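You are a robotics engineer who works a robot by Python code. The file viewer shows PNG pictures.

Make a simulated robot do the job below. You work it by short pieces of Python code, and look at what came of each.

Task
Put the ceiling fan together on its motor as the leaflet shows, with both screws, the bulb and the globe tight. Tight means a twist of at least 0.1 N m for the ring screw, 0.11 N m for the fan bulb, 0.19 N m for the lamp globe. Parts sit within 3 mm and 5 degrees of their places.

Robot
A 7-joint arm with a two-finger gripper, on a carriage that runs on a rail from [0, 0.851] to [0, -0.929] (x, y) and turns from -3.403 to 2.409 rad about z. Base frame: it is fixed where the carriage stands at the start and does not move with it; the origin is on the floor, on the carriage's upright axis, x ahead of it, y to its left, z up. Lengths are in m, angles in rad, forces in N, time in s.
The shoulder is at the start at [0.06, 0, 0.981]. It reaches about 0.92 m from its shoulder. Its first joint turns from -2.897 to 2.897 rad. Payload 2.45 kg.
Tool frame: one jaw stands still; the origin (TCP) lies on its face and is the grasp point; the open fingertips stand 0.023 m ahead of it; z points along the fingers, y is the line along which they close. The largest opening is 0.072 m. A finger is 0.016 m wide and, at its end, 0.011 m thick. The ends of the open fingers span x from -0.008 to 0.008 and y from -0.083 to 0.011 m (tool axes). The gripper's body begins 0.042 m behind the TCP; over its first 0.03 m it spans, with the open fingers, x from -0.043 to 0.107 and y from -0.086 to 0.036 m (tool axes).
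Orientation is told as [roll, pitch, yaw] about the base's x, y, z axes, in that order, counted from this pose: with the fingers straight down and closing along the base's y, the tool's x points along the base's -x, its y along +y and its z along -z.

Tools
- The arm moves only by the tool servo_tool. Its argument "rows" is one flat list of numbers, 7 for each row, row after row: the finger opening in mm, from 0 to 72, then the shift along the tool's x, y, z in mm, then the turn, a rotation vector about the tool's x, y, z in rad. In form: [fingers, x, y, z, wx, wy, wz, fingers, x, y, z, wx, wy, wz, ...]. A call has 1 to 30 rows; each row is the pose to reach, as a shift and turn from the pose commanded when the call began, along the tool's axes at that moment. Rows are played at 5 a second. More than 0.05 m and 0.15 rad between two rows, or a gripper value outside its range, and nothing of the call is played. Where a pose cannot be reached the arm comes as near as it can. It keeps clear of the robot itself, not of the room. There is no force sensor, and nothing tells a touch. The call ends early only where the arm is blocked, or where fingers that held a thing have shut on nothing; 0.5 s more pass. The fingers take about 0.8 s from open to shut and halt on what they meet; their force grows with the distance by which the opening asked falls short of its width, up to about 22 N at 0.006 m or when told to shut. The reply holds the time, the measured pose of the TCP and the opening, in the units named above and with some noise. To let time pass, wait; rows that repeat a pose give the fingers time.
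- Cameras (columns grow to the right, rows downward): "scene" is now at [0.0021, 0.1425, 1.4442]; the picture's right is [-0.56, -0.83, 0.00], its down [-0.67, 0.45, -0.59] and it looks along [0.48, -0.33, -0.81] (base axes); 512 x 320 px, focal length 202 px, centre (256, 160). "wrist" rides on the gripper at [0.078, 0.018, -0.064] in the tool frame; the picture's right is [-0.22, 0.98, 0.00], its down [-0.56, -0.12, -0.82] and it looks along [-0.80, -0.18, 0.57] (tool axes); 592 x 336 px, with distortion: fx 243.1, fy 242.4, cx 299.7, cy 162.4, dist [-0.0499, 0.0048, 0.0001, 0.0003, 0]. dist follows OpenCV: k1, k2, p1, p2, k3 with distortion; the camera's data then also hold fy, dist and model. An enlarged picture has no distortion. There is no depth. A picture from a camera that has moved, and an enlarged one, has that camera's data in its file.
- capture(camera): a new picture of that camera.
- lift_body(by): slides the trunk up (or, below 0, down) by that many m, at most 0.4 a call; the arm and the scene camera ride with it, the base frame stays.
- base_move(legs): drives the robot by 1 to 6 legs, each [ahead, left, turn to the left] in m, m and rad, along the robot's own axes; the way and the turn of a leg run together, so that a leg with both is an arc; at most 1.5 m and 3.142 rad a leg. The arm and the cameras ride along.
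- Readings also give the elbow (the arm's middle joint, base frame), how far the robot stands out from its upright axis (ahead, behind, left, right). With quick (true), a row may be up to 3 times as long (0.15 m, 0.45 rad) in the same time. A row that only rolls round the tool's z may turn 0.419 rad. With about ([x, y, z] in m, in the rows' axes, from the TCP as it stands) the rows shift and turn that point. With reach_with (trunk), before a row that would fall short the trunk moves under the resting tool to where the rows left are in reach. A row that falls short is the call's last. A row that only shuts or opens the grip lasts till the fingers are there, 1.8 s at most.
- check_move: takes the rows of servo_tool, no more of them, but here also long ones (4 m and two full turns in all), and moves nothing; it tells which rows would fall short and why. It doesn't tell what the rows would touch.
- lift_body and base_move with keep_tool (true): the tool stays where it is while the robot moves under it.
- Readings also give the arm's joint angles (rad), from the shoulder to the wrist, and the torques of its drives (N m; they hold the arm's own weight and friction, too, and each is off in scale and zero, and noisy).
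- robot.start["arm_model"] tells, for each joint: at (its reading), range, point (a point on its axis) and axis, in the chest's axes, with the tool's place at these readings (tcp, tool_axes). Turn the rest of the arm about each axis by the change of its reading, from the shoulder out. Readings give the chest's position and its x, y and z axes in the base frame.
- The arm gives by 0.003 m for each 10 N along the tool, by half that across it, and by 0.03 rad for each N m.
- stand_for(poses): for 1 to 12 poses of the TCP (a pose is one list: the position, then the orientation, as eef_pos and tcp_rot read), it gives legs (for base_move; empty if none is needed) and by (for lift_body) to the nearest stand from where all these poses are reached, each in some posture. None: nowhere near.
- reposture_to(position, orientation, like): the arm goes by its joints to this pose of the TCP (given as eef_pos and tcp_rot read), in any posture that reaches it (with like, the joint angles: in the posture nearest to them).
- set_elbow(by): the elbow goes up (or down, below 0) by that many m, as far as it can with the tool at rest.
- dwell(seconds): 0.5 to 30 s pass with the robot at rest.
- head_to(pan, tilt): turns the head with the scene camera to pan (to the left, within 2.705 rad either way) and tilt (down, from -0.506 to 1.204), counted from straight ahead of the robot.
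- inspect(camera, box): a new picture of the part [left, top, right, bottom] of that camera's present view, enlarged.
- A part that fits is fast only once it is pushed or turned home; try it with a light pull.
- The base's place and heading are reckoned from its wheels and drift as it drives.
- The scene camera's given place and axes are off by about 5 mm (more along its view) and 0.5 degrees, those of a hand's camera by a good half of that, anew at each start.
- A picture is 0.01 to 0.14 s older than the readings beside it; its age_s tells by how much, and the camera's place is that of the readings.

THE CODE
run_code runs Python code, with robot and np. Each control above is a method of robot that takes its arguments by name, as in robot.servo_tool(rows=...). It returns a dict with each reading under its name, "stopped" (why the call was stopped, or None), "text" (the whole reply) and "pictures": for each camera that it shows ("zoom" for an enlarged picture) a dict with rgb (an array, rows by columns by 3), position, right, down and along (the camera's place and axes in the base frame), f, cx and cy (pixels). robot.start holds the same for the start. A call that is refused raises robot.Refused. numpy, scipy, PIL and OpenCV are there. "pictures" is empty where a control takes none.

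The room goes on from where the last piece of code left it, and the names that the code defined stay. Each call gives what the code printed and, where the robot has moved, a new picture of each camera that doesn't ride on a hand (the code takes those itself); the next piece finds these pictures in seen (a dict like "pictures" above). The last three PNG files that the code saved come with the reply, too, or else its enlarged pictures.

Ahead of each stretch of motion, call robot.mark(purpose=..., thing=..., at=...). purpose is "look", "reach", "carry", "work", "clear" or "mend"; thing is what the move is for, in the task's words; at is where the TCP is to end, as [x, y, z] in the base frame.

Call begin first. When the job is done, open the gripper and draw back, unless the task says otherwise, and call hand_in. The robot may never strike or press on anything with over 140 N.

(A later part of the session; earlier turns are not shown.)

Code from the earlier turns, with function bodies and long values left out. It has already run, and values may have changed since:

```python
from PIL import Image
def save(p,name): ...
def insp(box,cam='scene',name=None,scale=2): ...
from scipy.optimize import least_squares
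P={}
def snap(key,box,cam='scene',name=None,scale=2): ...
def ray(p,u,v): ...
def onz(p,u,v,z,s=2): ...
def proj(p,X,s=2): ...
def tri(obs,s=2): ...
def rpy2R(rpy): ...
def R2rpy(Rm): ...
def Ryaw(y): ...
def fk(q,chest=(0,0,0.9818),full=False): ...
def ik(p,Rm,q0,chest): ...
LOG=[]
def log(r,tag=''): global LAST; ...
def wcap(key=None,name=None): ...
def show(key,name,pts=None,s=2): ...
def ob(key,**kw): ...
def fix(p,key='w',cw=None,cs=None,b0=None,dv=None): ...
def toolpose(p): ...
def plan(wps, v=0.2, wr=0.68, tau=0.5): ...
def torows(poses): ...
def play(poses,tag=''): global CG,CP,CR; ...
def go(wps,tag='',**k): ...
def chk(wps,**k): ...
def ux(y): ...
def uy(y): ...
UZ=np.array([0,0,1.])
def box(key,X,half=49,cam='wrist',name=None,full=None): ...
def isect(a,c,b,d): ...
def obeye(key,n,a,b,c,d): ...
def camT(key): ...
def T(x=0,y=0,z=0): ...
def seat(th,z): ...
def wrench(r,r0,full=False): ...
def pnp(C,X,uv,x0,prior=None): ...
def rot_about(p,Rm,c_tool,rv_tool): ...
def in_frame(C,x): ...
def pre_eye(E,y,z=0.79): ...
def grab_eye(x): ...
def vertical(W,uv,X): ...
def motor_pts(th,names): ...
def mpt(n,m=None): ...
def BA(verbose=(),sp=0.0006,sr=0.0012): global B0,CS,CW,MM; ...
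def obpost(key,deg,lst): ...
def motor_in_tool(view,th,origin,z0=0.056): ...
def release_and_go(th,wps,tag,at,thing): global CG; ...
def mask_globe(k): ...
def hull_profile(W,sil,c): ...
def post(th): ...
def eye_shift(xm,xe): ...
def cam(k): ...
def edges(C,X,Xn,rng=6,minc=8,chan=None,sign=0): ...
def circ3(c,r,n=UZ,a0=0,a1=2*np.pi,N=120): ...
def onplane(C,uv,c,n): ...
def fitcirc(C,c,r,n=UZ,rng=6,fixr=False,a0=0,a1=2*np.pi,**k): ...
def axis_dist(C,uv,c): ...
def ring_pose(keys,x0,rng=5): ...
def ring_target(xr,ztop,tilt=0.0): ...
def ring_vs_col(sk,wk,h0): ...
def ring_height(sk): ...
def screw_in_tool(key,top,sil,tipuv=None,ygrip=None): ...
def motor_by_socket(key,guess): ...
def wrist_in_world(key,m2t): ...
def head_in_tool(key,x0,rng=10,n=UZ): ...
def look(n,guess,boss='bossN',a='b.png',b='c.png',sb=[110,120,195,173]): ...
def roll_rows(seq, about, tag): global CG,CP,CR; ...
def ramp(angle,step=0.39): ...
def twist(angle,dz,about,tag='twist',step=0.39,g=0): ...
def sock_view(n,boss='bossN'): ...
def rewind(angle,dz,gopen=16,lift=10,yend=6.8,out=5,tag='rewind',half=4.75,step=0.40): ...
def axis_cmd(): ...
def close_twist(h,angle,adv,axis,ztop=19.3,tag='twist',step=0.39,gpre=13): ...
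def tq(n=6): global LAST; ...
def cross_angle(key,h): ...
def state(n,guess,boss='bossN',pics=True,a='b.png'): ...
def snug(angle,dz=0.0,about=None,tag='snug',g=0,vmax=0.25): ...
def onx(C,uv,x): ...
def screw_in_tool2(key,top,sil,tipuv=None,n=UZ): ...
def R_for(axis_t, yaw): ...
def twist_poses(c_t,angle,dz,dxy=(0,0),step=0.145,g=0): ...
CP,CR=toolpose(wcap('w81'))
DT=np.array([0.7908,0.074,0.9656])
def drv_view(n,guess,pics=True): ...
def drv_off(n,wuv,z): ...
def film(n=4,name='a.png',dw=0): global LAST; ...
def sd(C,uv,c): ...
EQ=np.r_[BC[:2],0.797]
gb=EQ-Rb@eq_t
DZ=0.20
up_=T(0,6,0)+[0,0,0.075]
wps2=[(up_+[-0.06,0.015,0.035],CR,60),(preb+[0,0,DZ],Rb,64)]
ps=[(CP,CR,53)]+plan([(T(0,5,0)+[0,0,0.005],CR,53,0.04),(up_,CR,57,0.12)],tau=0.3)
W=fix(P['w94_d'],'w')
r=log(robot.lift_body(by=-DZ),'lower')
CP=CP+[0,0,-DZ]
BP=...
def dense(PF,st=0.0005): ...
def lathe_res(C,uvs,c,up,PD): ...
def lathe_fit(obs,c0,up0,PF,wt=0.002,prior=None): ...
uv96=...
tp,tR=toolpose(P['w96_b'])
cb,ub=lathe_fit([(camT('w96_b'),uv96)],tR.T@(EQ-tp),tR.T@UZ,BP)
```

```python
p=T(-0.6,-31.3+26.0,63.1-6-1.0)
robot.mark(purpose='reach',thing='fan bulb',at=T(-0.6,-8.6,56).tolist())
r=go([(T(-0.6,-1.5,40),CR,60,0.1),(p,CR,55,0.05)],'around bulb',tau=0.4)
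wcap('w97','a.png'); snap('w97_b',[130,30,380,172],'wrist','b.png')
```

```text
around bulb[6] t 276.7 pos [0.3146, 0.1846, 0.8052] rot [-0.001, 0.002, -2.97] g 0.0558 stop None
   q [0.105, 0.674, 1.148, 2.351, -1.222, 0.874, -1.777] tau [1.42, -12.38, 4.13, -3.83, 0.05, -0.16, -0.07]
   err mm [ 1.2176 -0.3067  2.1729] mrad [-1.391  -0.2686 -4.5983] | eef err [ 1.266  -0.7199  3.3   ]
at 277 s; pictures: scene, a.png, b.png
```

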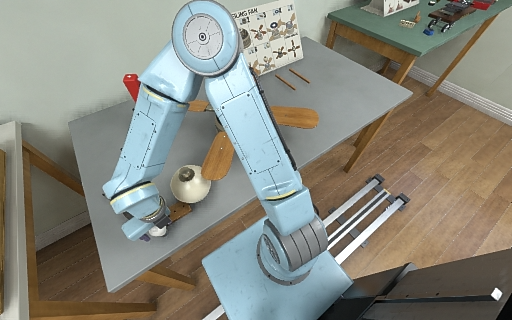

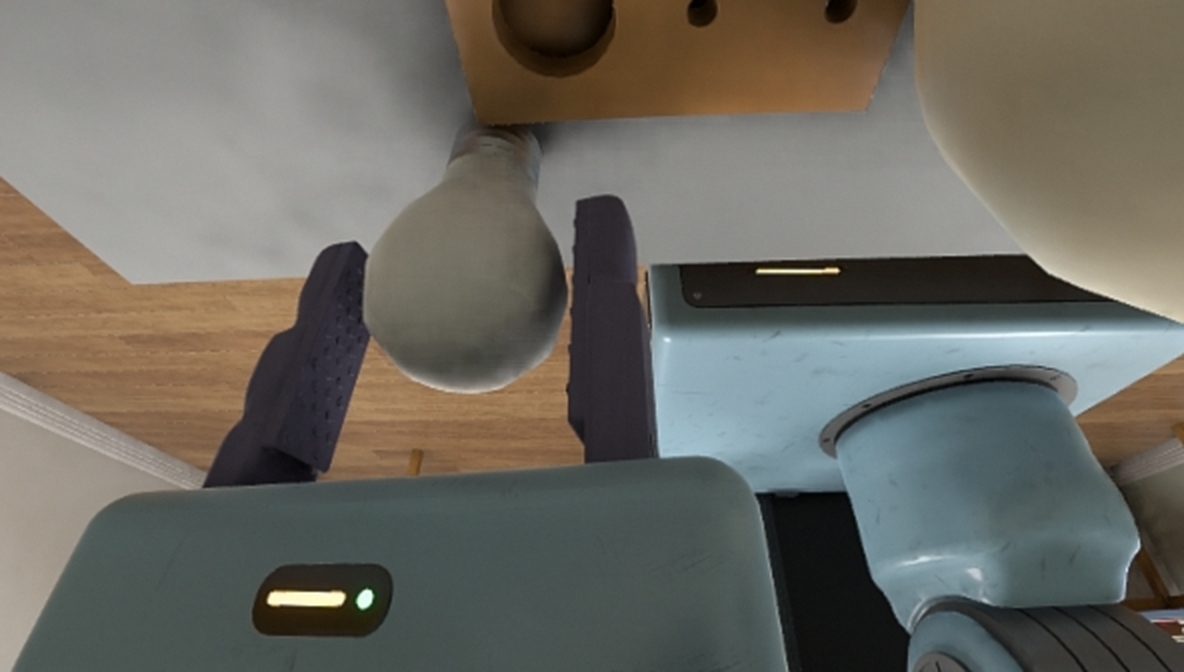

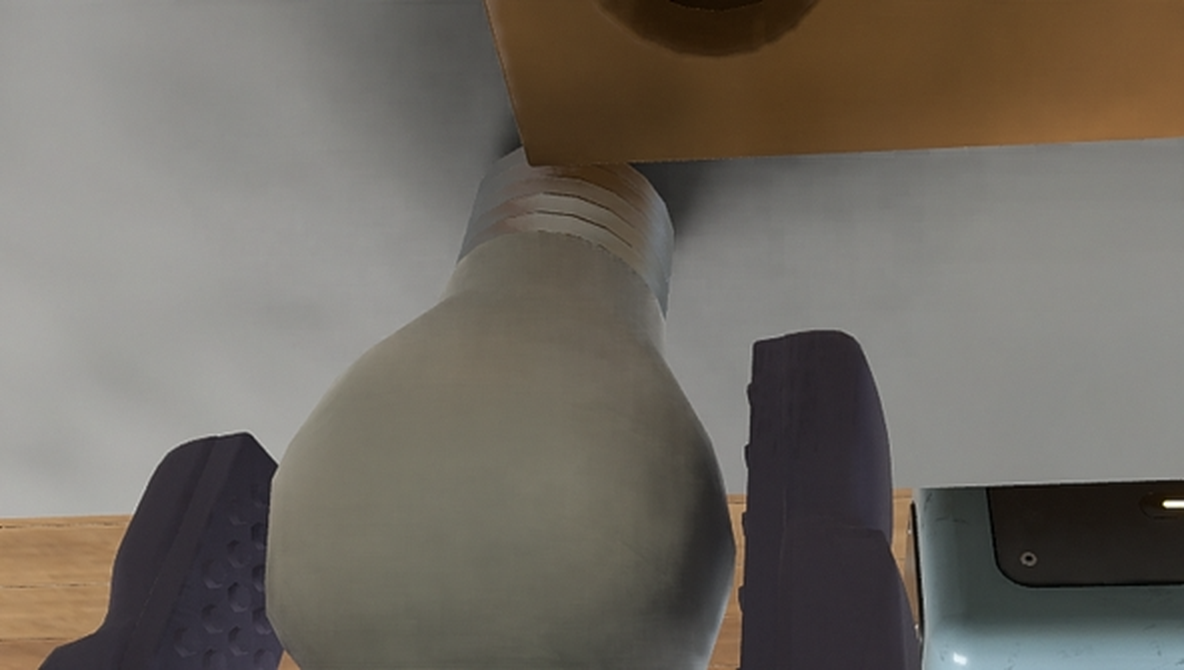

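```python
uv97=[(479,185),(461,250),(444,296),(400,329),(357,358),(300,428),(272,480),(266,612),(712,655),(735,545),(711,445),(664,355),(668,305),(674,232)]
uv97f=[(420,382),(470,393),(515,381)]
tp,tR=toolpose(P['w97_b']); cb,ub=lathe_fit([(camT('w97_b'),uv97),(camT('w97'),uv97f)],tR.T@(EQ-tp),tR.T@UZ,BP); print(1000*tR.T@(EQ-tp), tp+tR@cb)
print([(t_,l_['grip_width']) for t_,l_ in LOG[-30:]])
```

```text
c [ -0.0811 -26.0357   6.9818] up [ 0.0013  0.0014 -1.    ] res [-0.2 -0.5 -0.2  0.   0.   0.2  0.2  0.1  0.3  0.1 -0.1 -0.2 -0.3 -0.  -0.3 -0.1  0.2 -0.1 -0. ]
[ -0.6651 -25.9207   7.0362] [0.3101 0.2107 0.7971]
[('presc2[19]', 0.0268), ('dsc2[6]', 0.0182), ('grip s2[4]', 0.0093), ('carry s2[29]', 0.0093), ('lower s2[6]', 0.0093), ('centre s2[3]', 0.0093), ('insert s2[4]', 0.0093), ('start s2[30]', 0.0093), ('start s2[15]', 0.0093), ('pull test[1]', 0.0093), ('release s2[4]', 0.0236), ('lift', 0.0236), ('base', 0.0236), ('to driver[30]', 0.0554), ('to driver[12]', 0.0617), ('grip driver[9]', 0.0414), ('lift driver[8]', 0.0414), ('driver to far screw[16]', 0.0414), ('bit down[5]', 0.0414), ('bit press[4]', 0.0414), ('drive s2[14]', 0.0414), ('driver to near screw[13]', 0.0414), ('bit down[4]', 0.0414), ('drive s1[6]', 0.0414), ('driver back[21]', 0.0414), ('driver in[13]', 0.0414), ('release driver[7]', 0.0558), ('to bulb[15]', 0.0646), ('lower', 0.0646), ('around bulb[6]', 0.0558)]
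at 277 s; pictures: none, as the robot has not moved
```

```python
p=T(-0.1,-3.1,0)
r0=LAST; r=play([(T(0,-1.8,0),CR,52),(p,CR,49),(p,CR,41),(p,CR,41)],'grip bulb')
wcap('w98','a.png'); snap('w98_b',[130,55,380,197],'wrist','b.png')
```

```text
grip bulb[4] t 277.9 pos [0.3138, 0.1878, 0.8036] rot [-0.001, 0.002, -2.97] g 0.0442 stop None
   q [0.094, 0.677, 1.147, 2.344, -1.218, 0.88, -1.775] tau [1.13, -12.81, 3.8, -3.94, -0.01, -0.1, -0.08]
   err mm [-0.2213  0.3116  1.6463] mrad [ 0.7275 -0.7068 -3.5637] | eef err [ 1.1027 -0.5555  1.7   ]
at 278 s; pictures: scene, a.png, b.png
```

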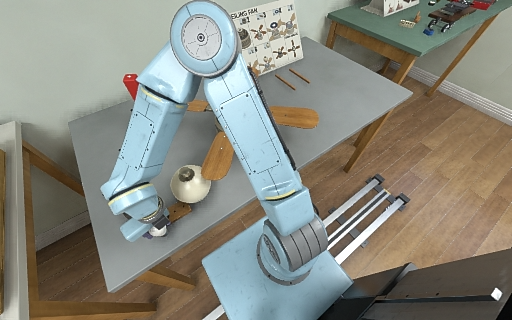

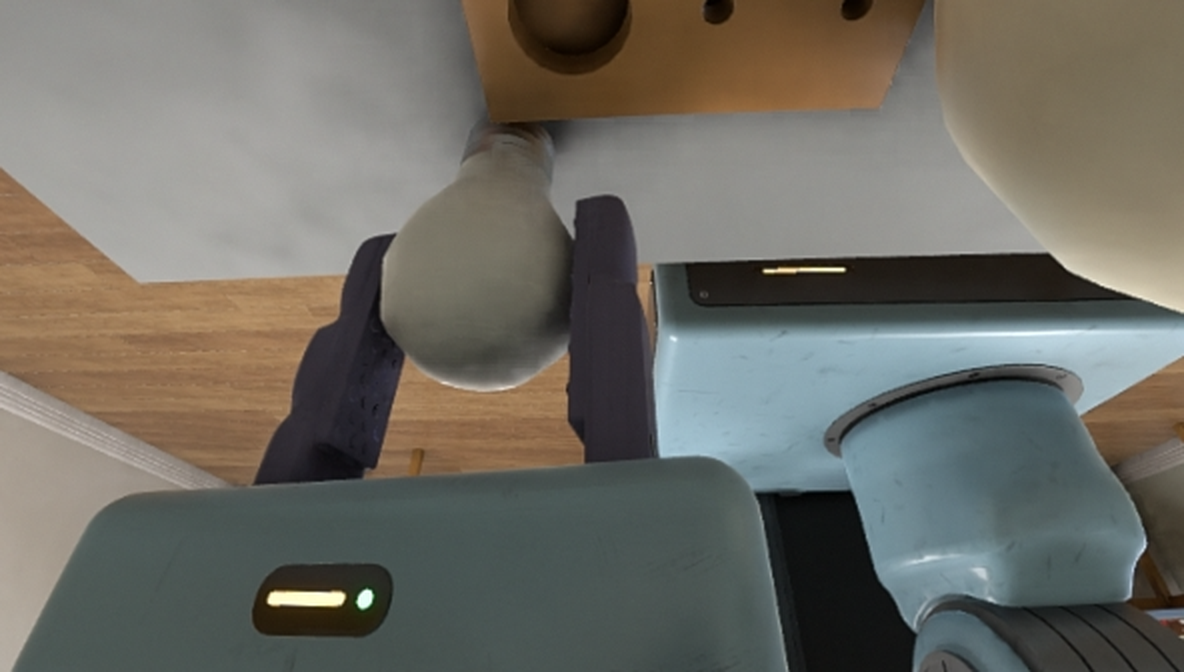

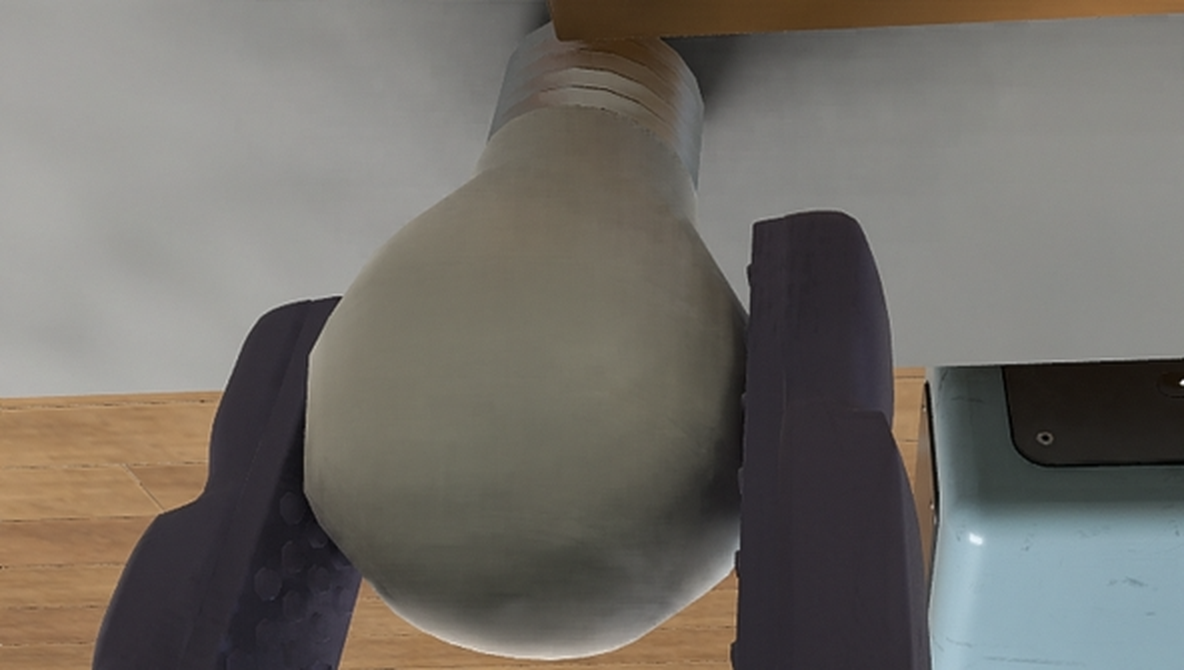

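```python
uv98=[(509,60),(492,125),(476,174),(435,205),(395,234),(340,300),(311,352),(305,492),(400,614),(470,648),(555,659),(635,638),(720,580),(696,228),(699,170),(704,108),(735,295)]
tp,tR=toolpose(P['w98_b']); cb,ub=lathe_fit([(camT('w98_b'),uv98)],cb,tR.T@UZ,BP,wt=0.02)
SK=mpt('sock')+[0,-0.0004,0]; bot=cb-0.0575*ub
Rs_=Ryaw(np.radians(160)); ps_=SK+[0,0,0.008]-Rs_@bot
wps=[(CP+[-0.002,0,0.025],CR,41,0.08),(np.r_[CP[:2]+[0.005,-0.005],0.975],CR,41),(np.r_[ps_[:2],0.982],Rs_,41),(ps_,Rs_,41,0.06)]
t_=chk(wps)
if 'every row' in t_:
    robot.mark(purpose='carry',thing='fan bulb',at=(ps_-[0,0,0.02]).tolist())
    r=go(wps,'carry bulb'); r0=LAST; print(r['text'])
    wcap('w99','a.png'); snap('w99_b',[130,10,380,152],'wrist','b.png'); P['s99']=robot.capture(camera='scene')['pictures']['scene']; box('s99_m',mpt('sock')+[0,0,0.02],43,'scene','c.png')
```

```text
c [ -0.468  -22.27     7.3765] up [ 0.0126  0.0017 -0.9999] res [ 0.1 -0.4 -0.1  0.  -0.1  0.2  0.1  0.1 -0.2 -0.1  0.   0.   0.1 -0.1 -0.4  0.1 -0.  -0.1  0. ]
22 rows; every row is in reach
carry bulb[22] t 282.7 pos [0.5346, -0.2203, 0.9603] rot [0.0, 0.004, 2.798] g 0.0442 stop None
   q [1.093, 0.757, 1.309, 1.642, -1.225, 1.595, -2.953] tau [0.92, -16.1, 5.61, -6.63, 0.16, 0.07, -0.12]
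   err mm [1.0464 0.2162 0.7718] mrad [-2.7468 -2.1054  5.4019] | eef err [ 1.0674 -0.4537  2.3326]
time: 282.7
eef_pos: [0.5346, -0.2203, 0.9603]
tcp_rot: [0.0, 0.004, 2.798]
grip_width: 0.0442
joint angles: [1.093, 0.757, 1.309, 1.642, -1.225, 1.595, -2.953]
joint torques: [0.92, -16.1, 5.61, -6.63, 0.16, 0.07, -0.12]
elbow: [0.2204, -0.2941, 1.1903]
joints allow a turn about the tool's z of: [6.283, 0.0]
trunk travel left (down, up): [-0.384, 0.206]
robot x, y, heading: [0.0006, -0.0568, -0.016]
stands out: [0.635, 0.228, 1.118, 1.087]
chest position: [-0.0014, -0.0543, 0.9005]
chest axes: [[0.9998, -0.0185, -0.0001], [0.0185, 0.9998, 0.0], [0.0001, 0.0, 1.0]]
head pan, tilt: [-0.595, 0.946]
at 283 s; pictures: scene, a.png, b.png, c.png
```

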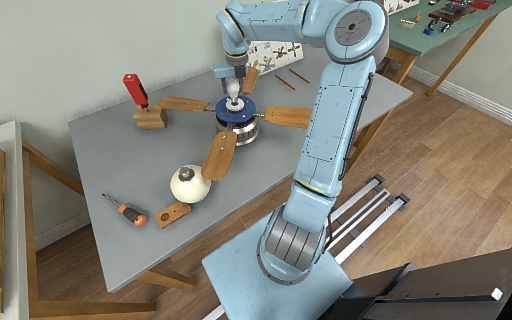

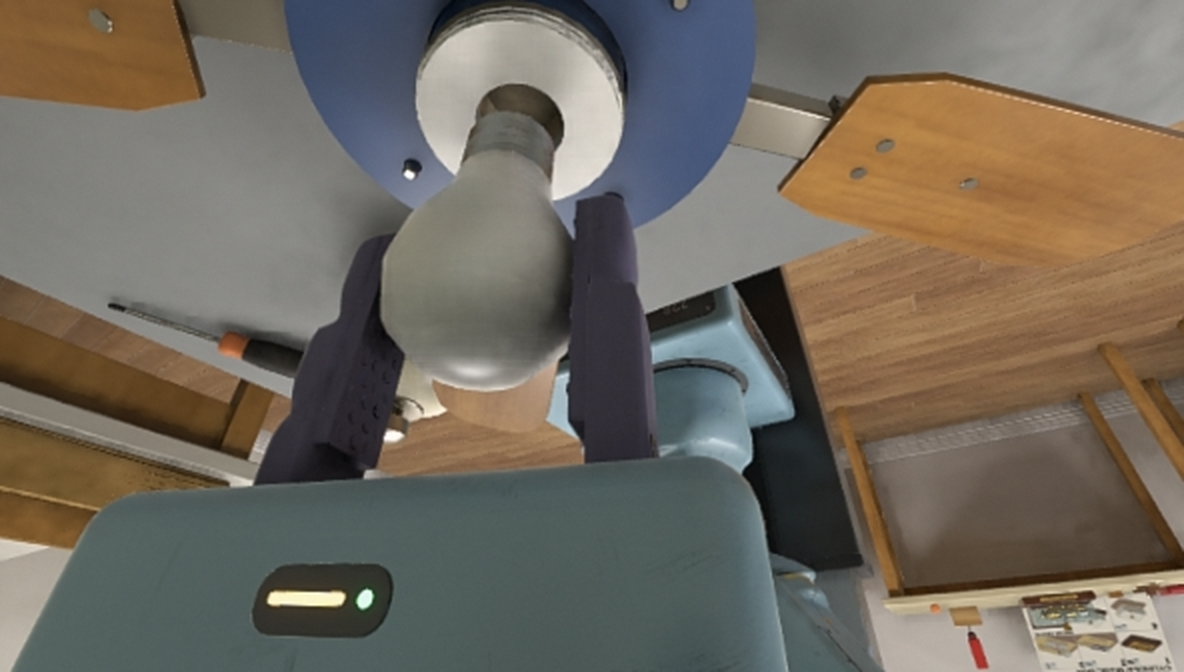

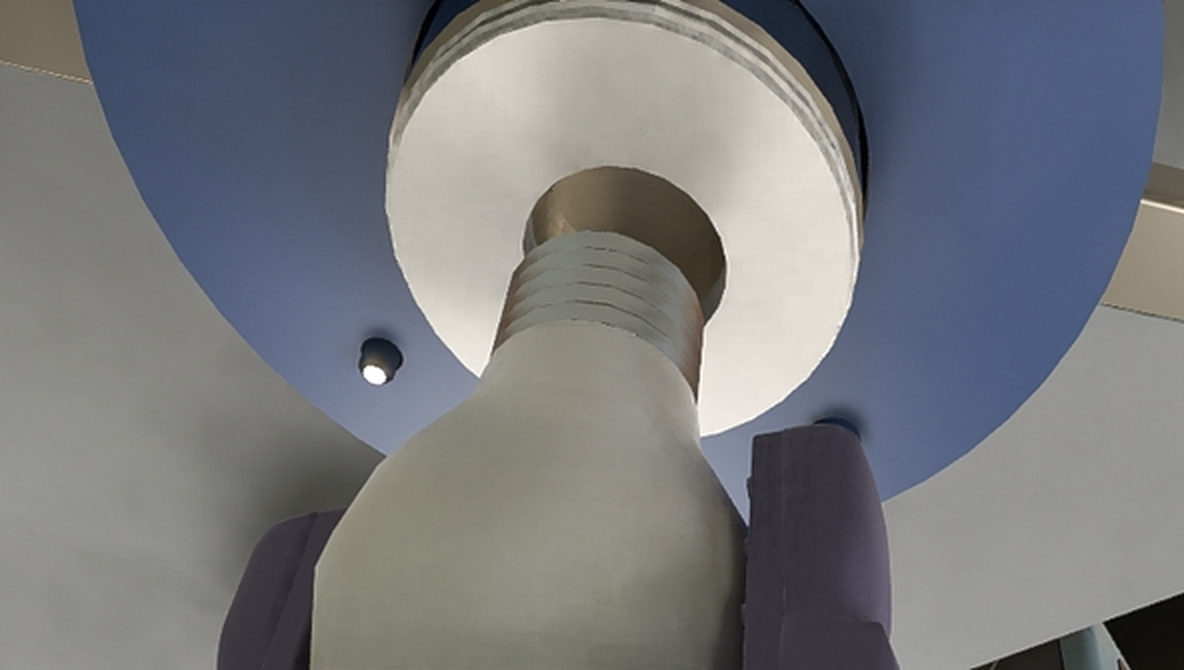

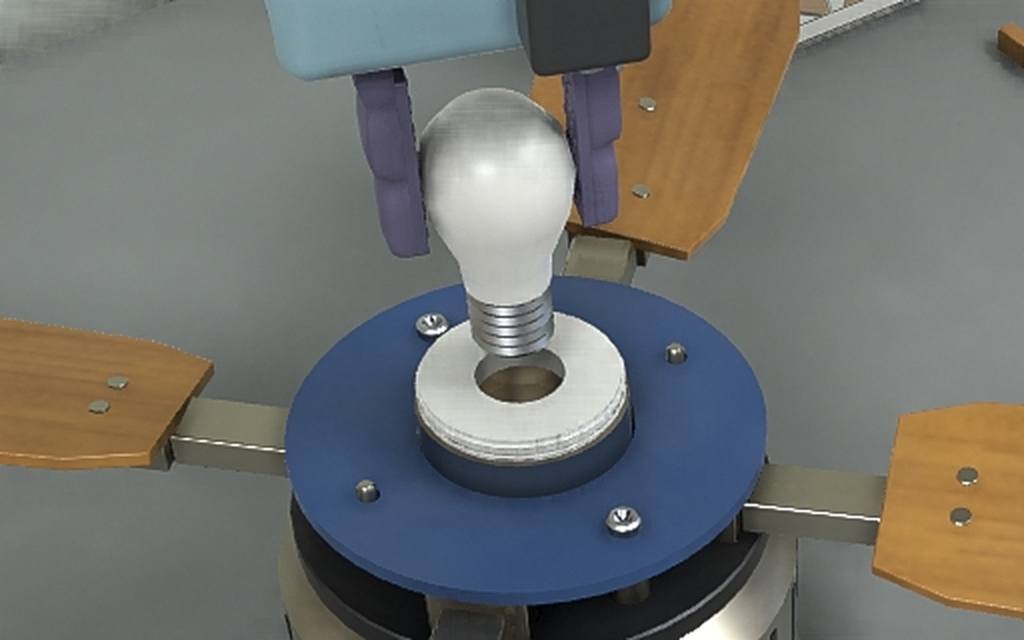

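```python
C=camT('w99_b'); tp,tR=toolpose(P['w99_b']); n_=tR.T@(-UZ); g=tR.T@(SK-tp)
c1,r1_,nn,md,_=fitcirc(C,g,0.014,n_,rng=8,a0=-1.8,a1=1.8); print(1000*c1,r1_,nn,md)
o=C['position']; c1=o+(c1-o)*0.014/r1_; print('by size',1000*c1,'guess',1000*g)
c2,r2_,nn,md,_=fitcirc(C,c1,0.032,n_,rng=4,a0=-1.2,a1=1.2); print(1000*c2,r2_,nn,md)
S=fix(P['s99_m'],'s'); cs=fitcirc(S,SK,0.014,rng=5,fixr=True,a0=np.pi-1.9,a1=np.pi+0.9); print(cs[:4])
uv99=[(513,275),(492,355),(479,389),(438,420),(398,450),(342,516),(314,568),(698,440),(700,385),(703,320),(735,505),(594,230)]
m2t=lambda X:c1+tR.T@(X-cs[0])
def to_tool(S,m2t):
    o=m2t(np.zeros(3)); A=np.array([m2t(e)-o for e in np.eye(3)]).T; q=dict(S); q.update(position=m2t(S['position']),right=A@S['right'],down=A@S['down'],along=A@S['along']); return q
St=to_tool(S,m2t)
uvs=[(497,88),(460,96),(535,100),(424,130),(574,170),(440,232),(565,220),(461,267),(551,257),(472,335),(554,330),(515,356)]
cb2,ub2=lathe_fit([(C,uv99),(St,uvs)],cb,ub,BP,wt=0.03)
for cb_,ub_ in((cb,ub),(cb2,ub2)):
    b_=cb_-0.054*ub_; d=c1-b_; print('off',1000*(d-(d@n_)*n_),'gap',1000*d@n_,'tilt',ub_+n_)
W=fix(P['s85_m'],'s'); print([vertical(W,uv,mpt('sock')+0.014*np.array([0.89,-0.46,0])) for uv in [(512,292),(512,306),(514,325),(515,335)]])
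show('w85','a.png'); Image.open('a.png').crop((590,0,760,100)).resize((1020,600),Image.BICUBIC).save('a.png')
```

```text
[ -0.6427 -20.7425  73.6035] 0.01386492562983326 105 0.03693352112924854
by size [ -1.4166 -21.1615  74.9424] guess [ -2.1969 -21.9544  73.5967]
[ -1.7382 -21.3045  74.9412] 0.03165373422557477 117 0.05326255780550848
(array([ 0.5401, -0.1986,  0.8851]), 0.014, 120, 0.08852316634126896)
c [  0.4392 -21.6012   5.8182] up [ 0.004   0.0001 -1.    ] res [-0.2 -0.6 -0.2  0.  -0.2  0.2  0.1 -0.2 -0.5 -0.3 -0.   0.3 -0.5 -0.6  0.3 -0.3 -0.4 -0.7 -0.4 -0.3 -0.1 -0.3 -0.1  0.1  0.  -0. ]
off [-0.2302  1.2249  0.0016] gap 13.568744535545996 tilt [ 0.0097 -0.0002  0.0001]
off [-1.5942  0.4726 -0.0038] gap 15.128505050480113 tilt [ 0.0011 -0.0018  0.    ]
[array([ 0.5519, -0.2056,  0.8851]), array([ 0.5522, -0.2051,  0.8772]), array([ 0.5522, -0.2051,  0.8663]), array([ 0.5522, -0.205 ,  0.8605])]
at 283 s; pictures: a.png
```

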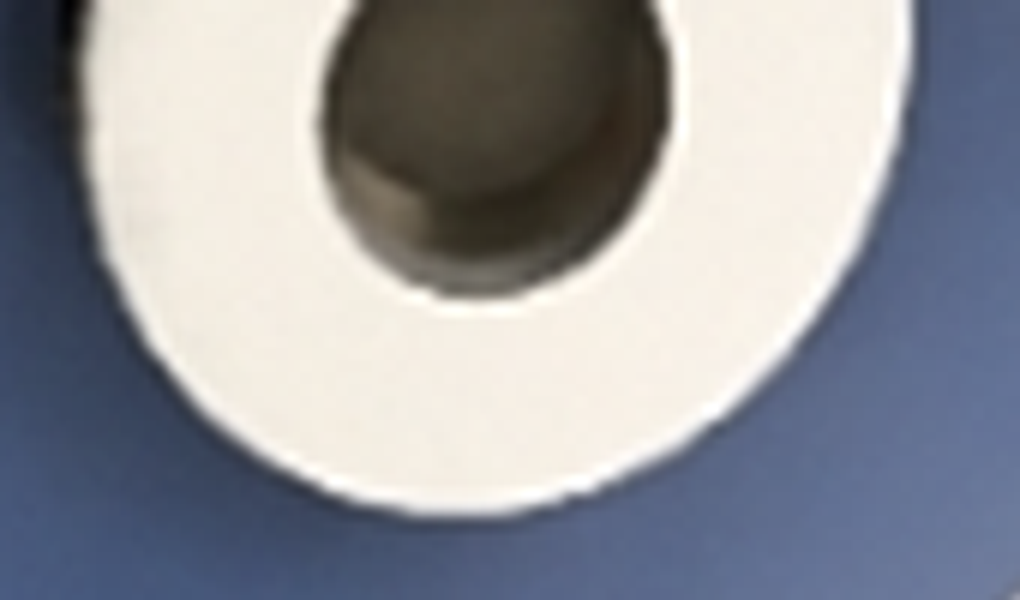

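```python
def bulb_view(n,pics=True,z=0.02):
    wcap(f'w{n}'); snap(f'w{n}_b',[130,25,380,167],'wrist','b.png' if pics else None); box(f's{n}_m',mpt('sock')+[0,0,z],43,'scene','c.png' if pics else None,full=P['s99'])
    C=camT(f'w{n}_b'); tp,tR=toolpose(P[f'w{n}_b']); n_=tR.T@(-UZ); g=tR.T@(SK-(tp+np.array(LAST['eef_pos']))/2)
    c1,r1_,nn,md,_=fitcirc(C,g,0.014,n_,rng=8,a0=-1.5,a1=1.5); c2,r2_,n2,md2,_=fitcirc(C,c1,0.0314,n_,rng=4,a0=-1.3,a1=1.3)
    print('kin',1000*g,'sock',1000*c1,round(1000*r1_,2),round(md,3),'col',1000*c2,round(1000*r2_,2),round(md2,3))
    t=(c2-cb)@ub; print('off',1000*(c2-cb-t*ub),'equator above top',-1000*t)
p=T(0.1,1.0,0)-[0,0,0.0135]
r=go([(p,CR,41,0.025)],'bulb down',tau=0.4); print(wrench(r,r0)); bulb_view(100)
```

```text
bulb down[5] t 284.0 pos [0.5332, -0.2207, 0.9473] rot [0.0, 0.004, 2.798] g 0.0442 stop None
   q [1.094, 0.771, 1.3, 1.669, -1.23, 1.562, -2.925] tau [1.48, -15.78, 5.88, -5.66, 0.17, -0.12, -0.07]
   err mm [-1.4493  1.0567  1.5281] mrad [-0.5079 -1.2215  5.08  ] | eef err [-0.0846  0.1202  2.8326]
[ 0.7152  0.501  -1.8175]
kin [ -0.3331 -23.0817  61.5503] sock [ -1.5057 -23.0895  61.5488] 13.81 0.085 col [  2.6247 -26.2707  61.554 ] 26.76 0.098
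off [ 3.7734 -3.9095  0.0409] equator above top 54.141062670915595
at 284 s; pictures: scene, b.png, c.png
```

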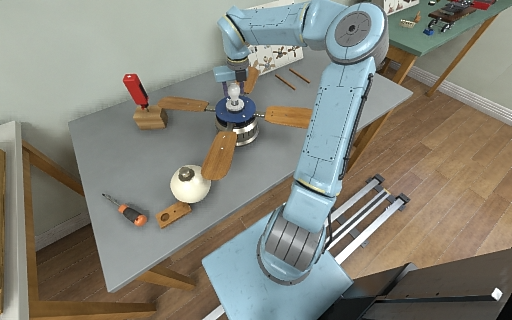

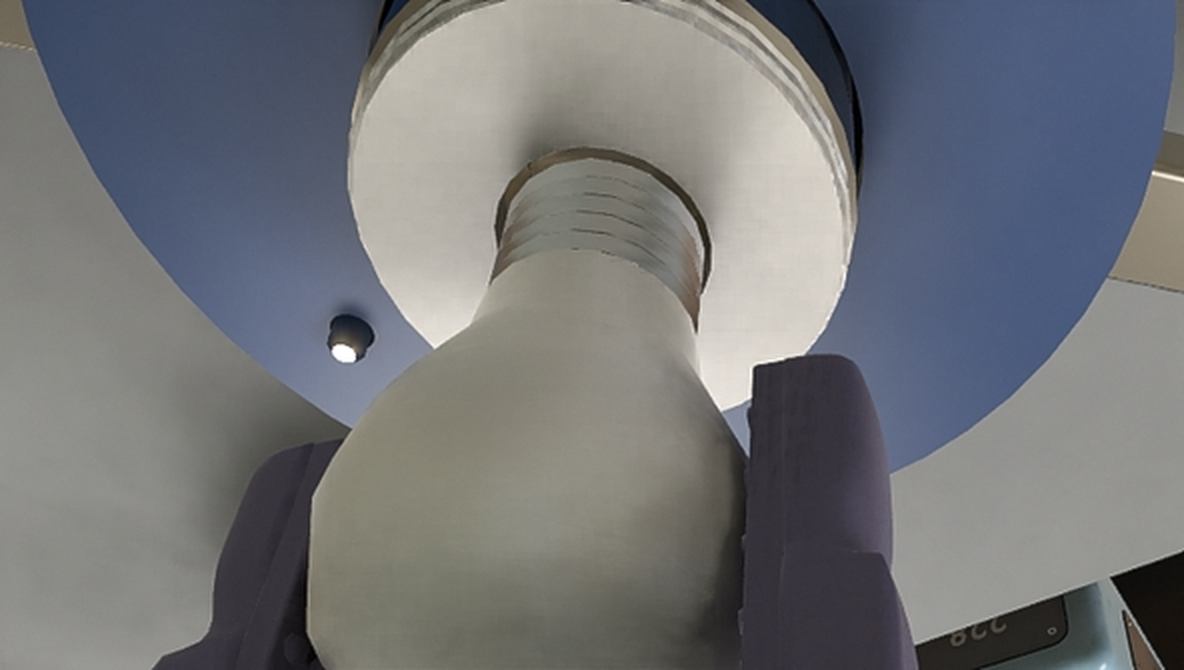

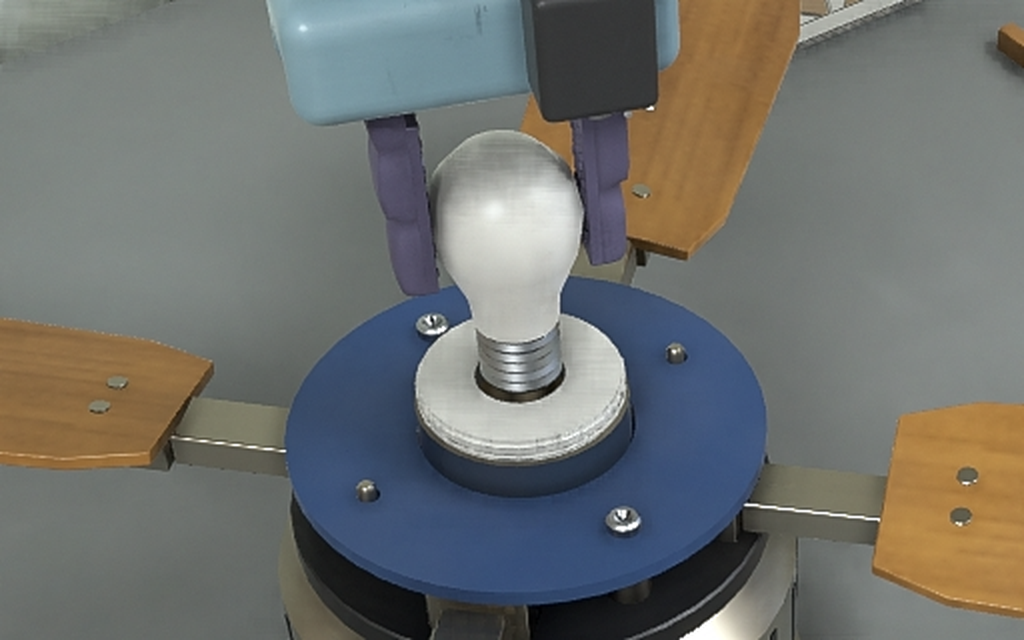

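```python
def bulb_view(n,pics=True,z=0.02):
    wcap(f'w{n}'); snap(f'w{n}_b',[130,15,380,157],'wrist','b.png' if pics else None); box(f's{n}_m',mpt('sock')+[0,0,z],43,'scene','c.png' if pics else None,full=P['s99'])
    tp,tR=toolpose(P[f'w{n}_b']); g=tR.T@(SK-(tp+np.array(LAST['eef_pos']))/2); print('socket by kinematics',1000*g)
r1=LAST
p=T(0,-0.3,0)-[0,0,0.007]
r=go([(p,CR,41,0.015)],'bulb in',tau=0.3); print(wrench(r,r1)); bulb_view(101)
```

```text
bulb in[4] t 285.0 pos [0.5347, -0.2219, 0.9398] rot [-0.006, -0.001, 2.789] g 0.0442 stop None
   q [1.096, 0.792, 1.309, 1.672, -1.248, 1.562, -2.908] tau [1.41, -16.83, 5.43, -6.02, -0.16, -0.15, -0.02]
   err mm [ 1.384  -1.4259  3.4825] mrad [ 4.5962 -0.7544 -3.3589] | eef err [ 1.3128 -1.3617  2.3326]
[ 0.1743 -1.4122  0.7142]
socket by kinematics [ -3.0669 -23.652   55.3908]
at 285 s; pictures: scene, b.png, c.png
```

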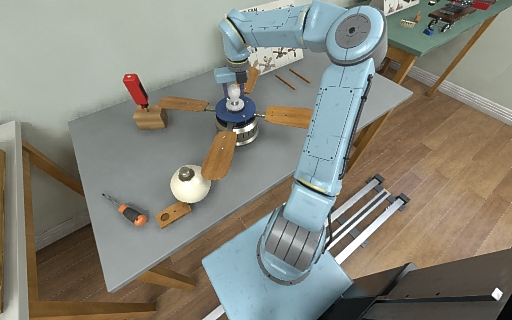

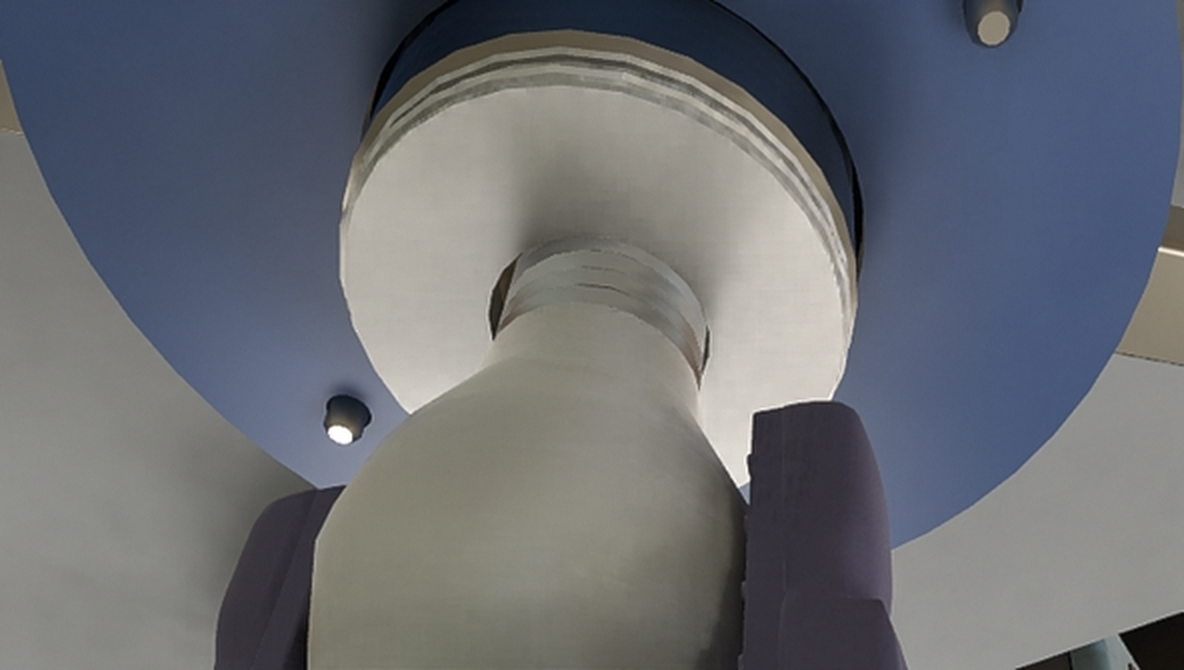

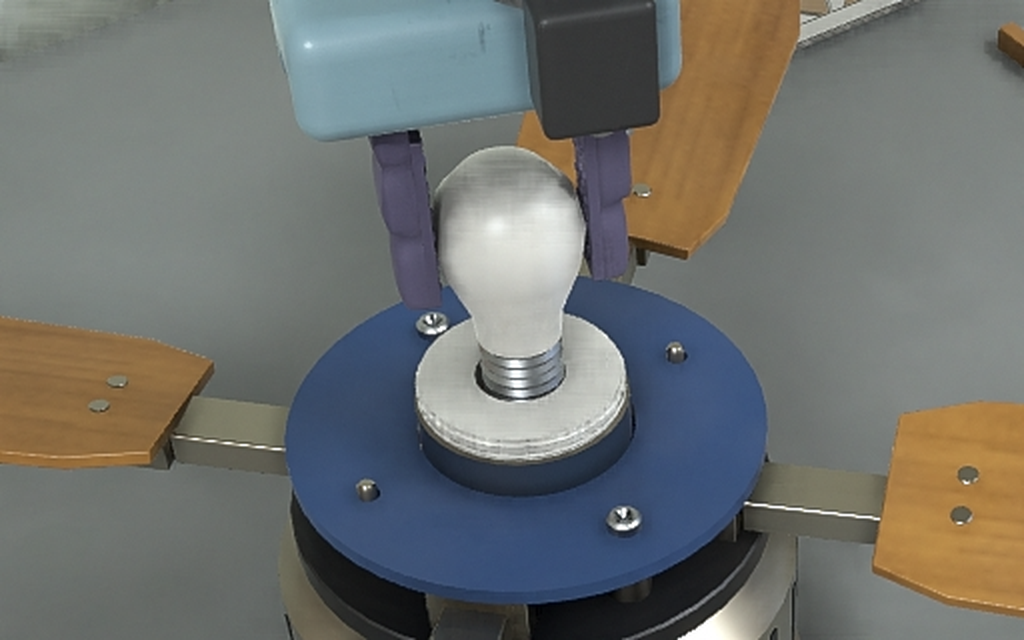

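```python
r2=LAST
p=CP+np.array([-0.8,0.7,-6])/1000
r=go([(p,CR,41,0.015)],'bulb in',tau=0.3); print(wrench(r,r1),wrench(r,r2)); bulb_view(102)
```

```text
bulb in[4] t 285.8 pos [0.5337, -0.22, 0.9383] rot [-0.008, 0.0, 2.791] g 0.0442 stop None
   q [1.096, 0.796, 1.309, 1.681, -1.246, 1.55, -2.897] tau [1.31, -13.01, 3.58, -4.06, -0.19, -0.44, 0.0]
   err mm [0.9597 0.4534 5.9938] mrad [ 7.3951 -2.3978 -0.3741] | eef err [ 1.1128 -0.1617  6.8326]
[ 1.8436 -0.8841 -8.8458] [ 1.6538  0.5304 -9.5404]
socket by kinematics [ -1.2173 -21.7801  52.9562]
at 286 s; pictures: scene, b.png, c.png
```

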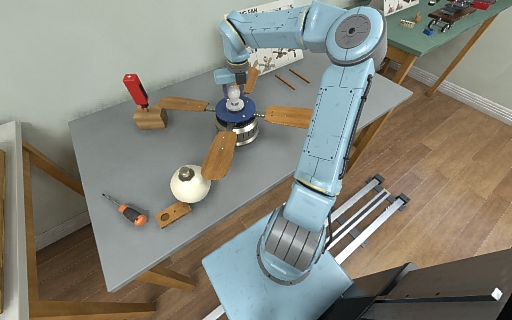

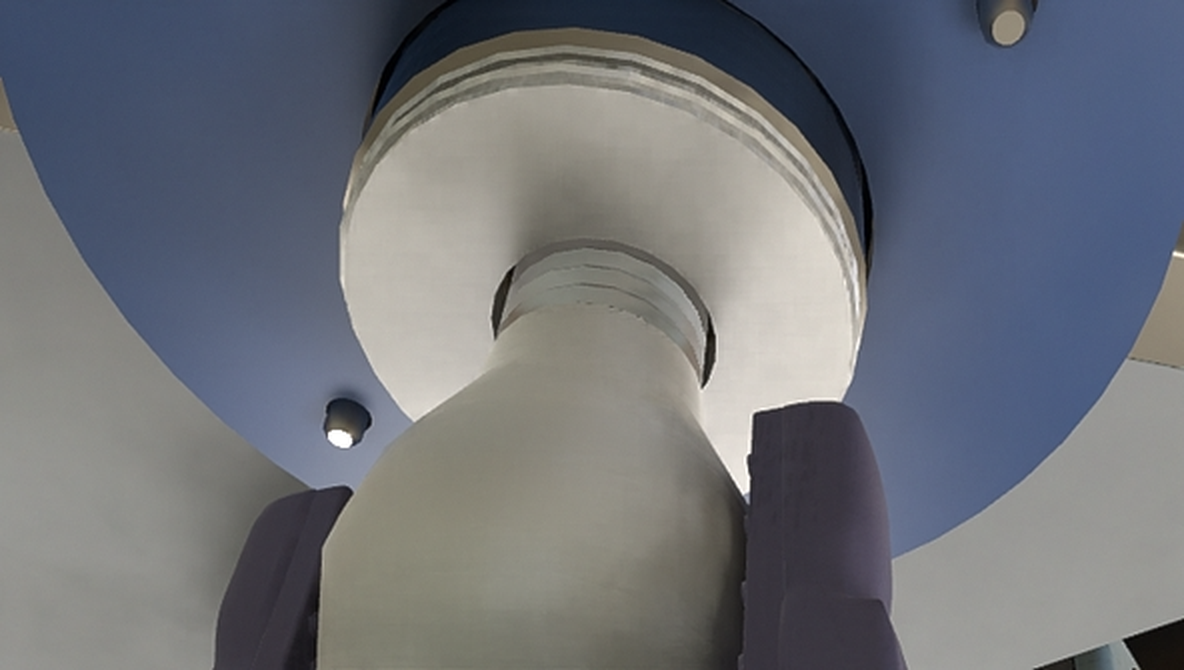

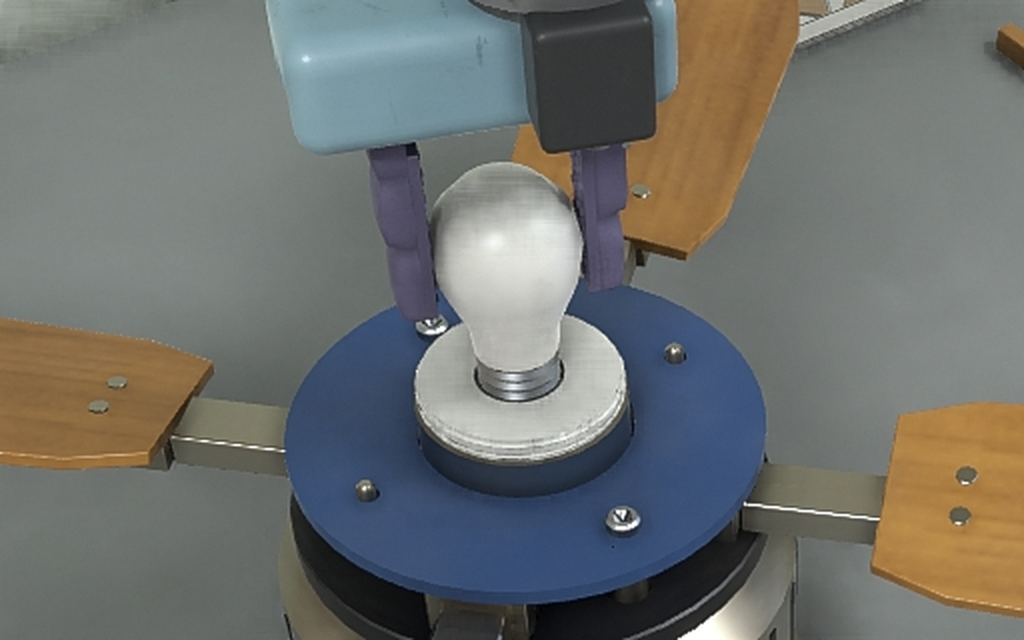

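```python
cbx=np.array([-0.0007,-0.0220,0.0074]); print(CP+CR@cbx,SK)
ps=twist_poses(cbx,4.15,0.8,(0.5,0),g=41); print(len(ps))
robot.mark(purpose='work',thing='fan bulb',at=ps[-1][0].tolist())
r=play(ps,'turn bulb'); print(r['text']); bulb_view(103)
```

```text
[ 0.5395 -0.1989  0.9241] [ 0.5401 -0.1984  0.8851]
30
turn bulb[30] t 292.1 pos [0.5609, -0.1931, 0.9329] rot [-0.003, 0.002, -1.356] g 0.0442 stop None
   q [0.661, 0.546, 0.613, 1.613, -0.702, 1.292, 1.018] tau [1.76, -17.27, 1.73, -8.76, -0.39, -0.48, -0.11]
   err mm [0.4973 0.7783 2.2736] mrad [-0.4819  3.2348  2.929 ] | eef err [-0.407   0.4839  2.2326]
time: 292.1
eef_pos: [0.5609, -0.1931, 0.9329]
tcp_rot: [-0.003, 0.002, -1.356]
grip_width: 0.0442
joint angles: [0.661, 0.546, 0.613, 1.613, -0.702, 1.292, 1.018]
joint torques: [1.76, -17.27, 1.73, -8.76, -0.39, -0.48, -0.11]
elbow: [0.2576, -0.188, 1.2304]
joints allow a turn about the tool's z of: [4.189, -4.189]
trunk travel left (down, up): [-0.384, 0.206]
robot x, y, heading: [0.0006, -0.0568, -0.016]
stands out: [0.621, 0.228, 1.118, 1.087]
chest position: [-0.0002, -0.0533, 0.9004]
chest axes: [[0.9998, -0.0186, 0.0002], [0.0186, 0.9998, -0.0002], [-0.0002, 0.0002, 1.0]]
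head pan, tilt: [-0.595, 0.946]
socket by kinematics [ -0.7833 -21.81    47.8962]
at 292 s; pictures: scene, b.png, c.png
```

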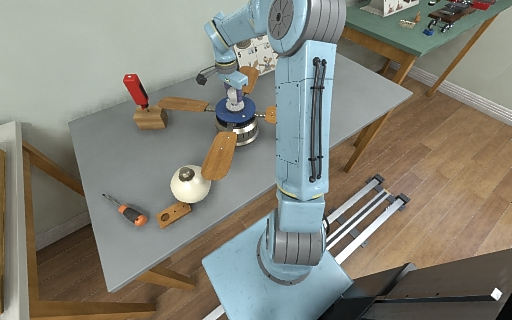

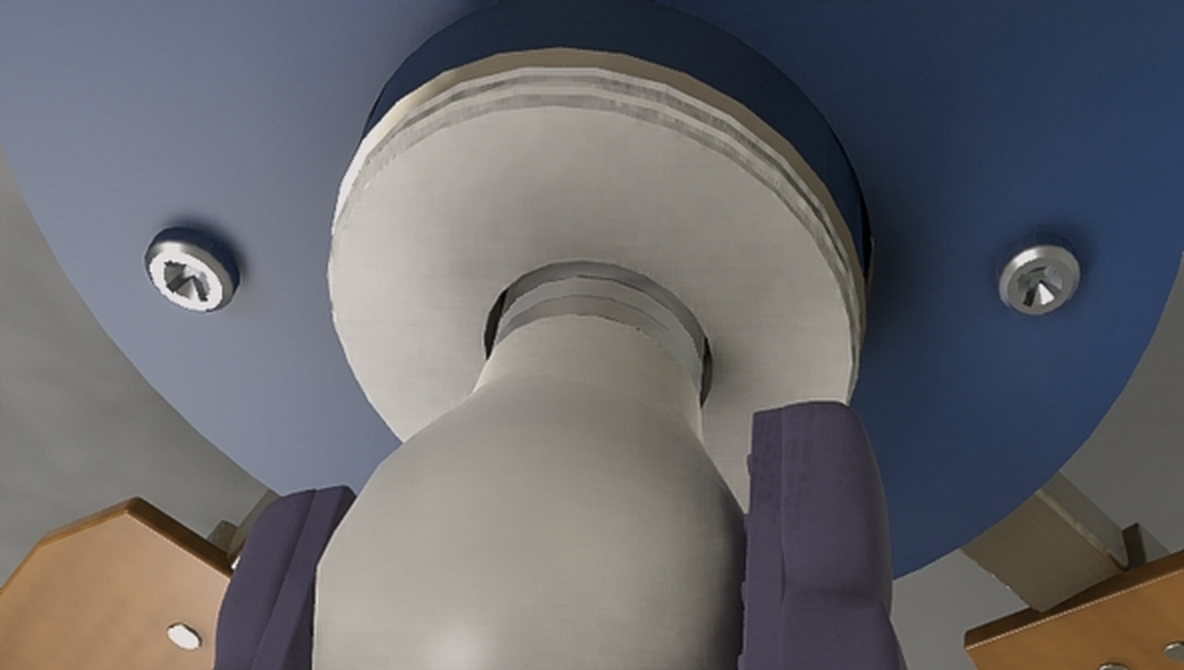

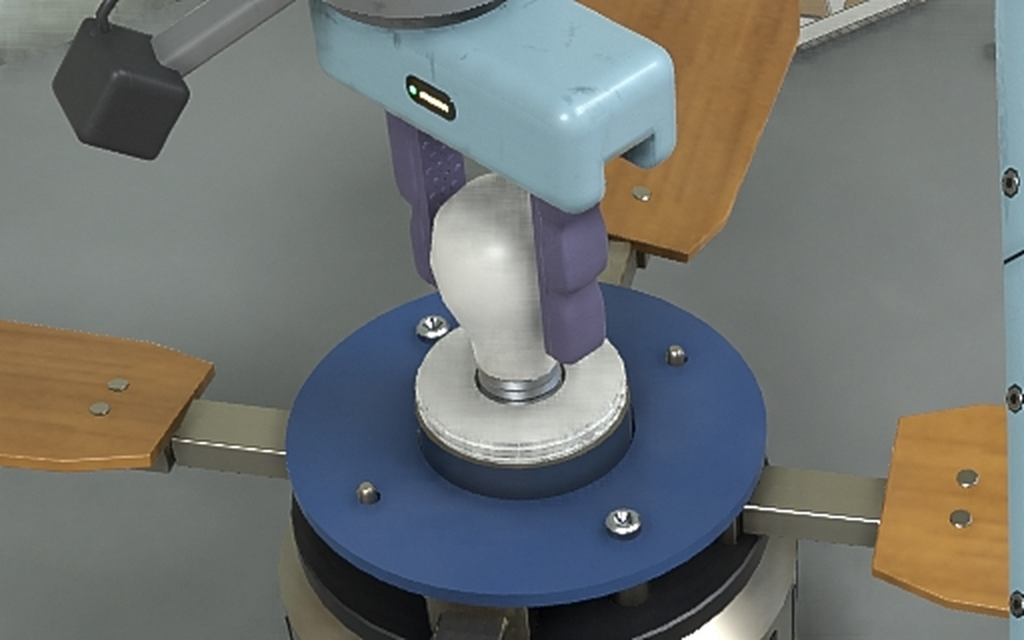

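```python
ps=twist_poses(cbx,2.1,1.8,g=41)
r=play(ps,'turn bulb'); print(r["joints allow a turn about the tool's z of"]); bulb_view(104)
```

```text
turn bulb[16] t 295.7 pos [0.5346, -0.2202, 0.9315] rot [-0.006, 0.002, 2.822] g 0.0442 stop None
   q [0.421, 0.442, 0.141, 1.688, -0.393, 1.192, 2.857] tau [1.5, -15.56, -0.07, -6.77, 0.22, -0.22, -0.01]
   err mm [ 0.2976 -0.1728  3.8388] mrad [ 3.7255 -2.1532 -4.1217] | eef err [ 0.8152 -0.1454  2.6326]
[2.094, -6.283]
socket by kinematics [ -1.465  -22.2883  47.1005]
at 296 s; pictures: scene, b.png, c.png
```

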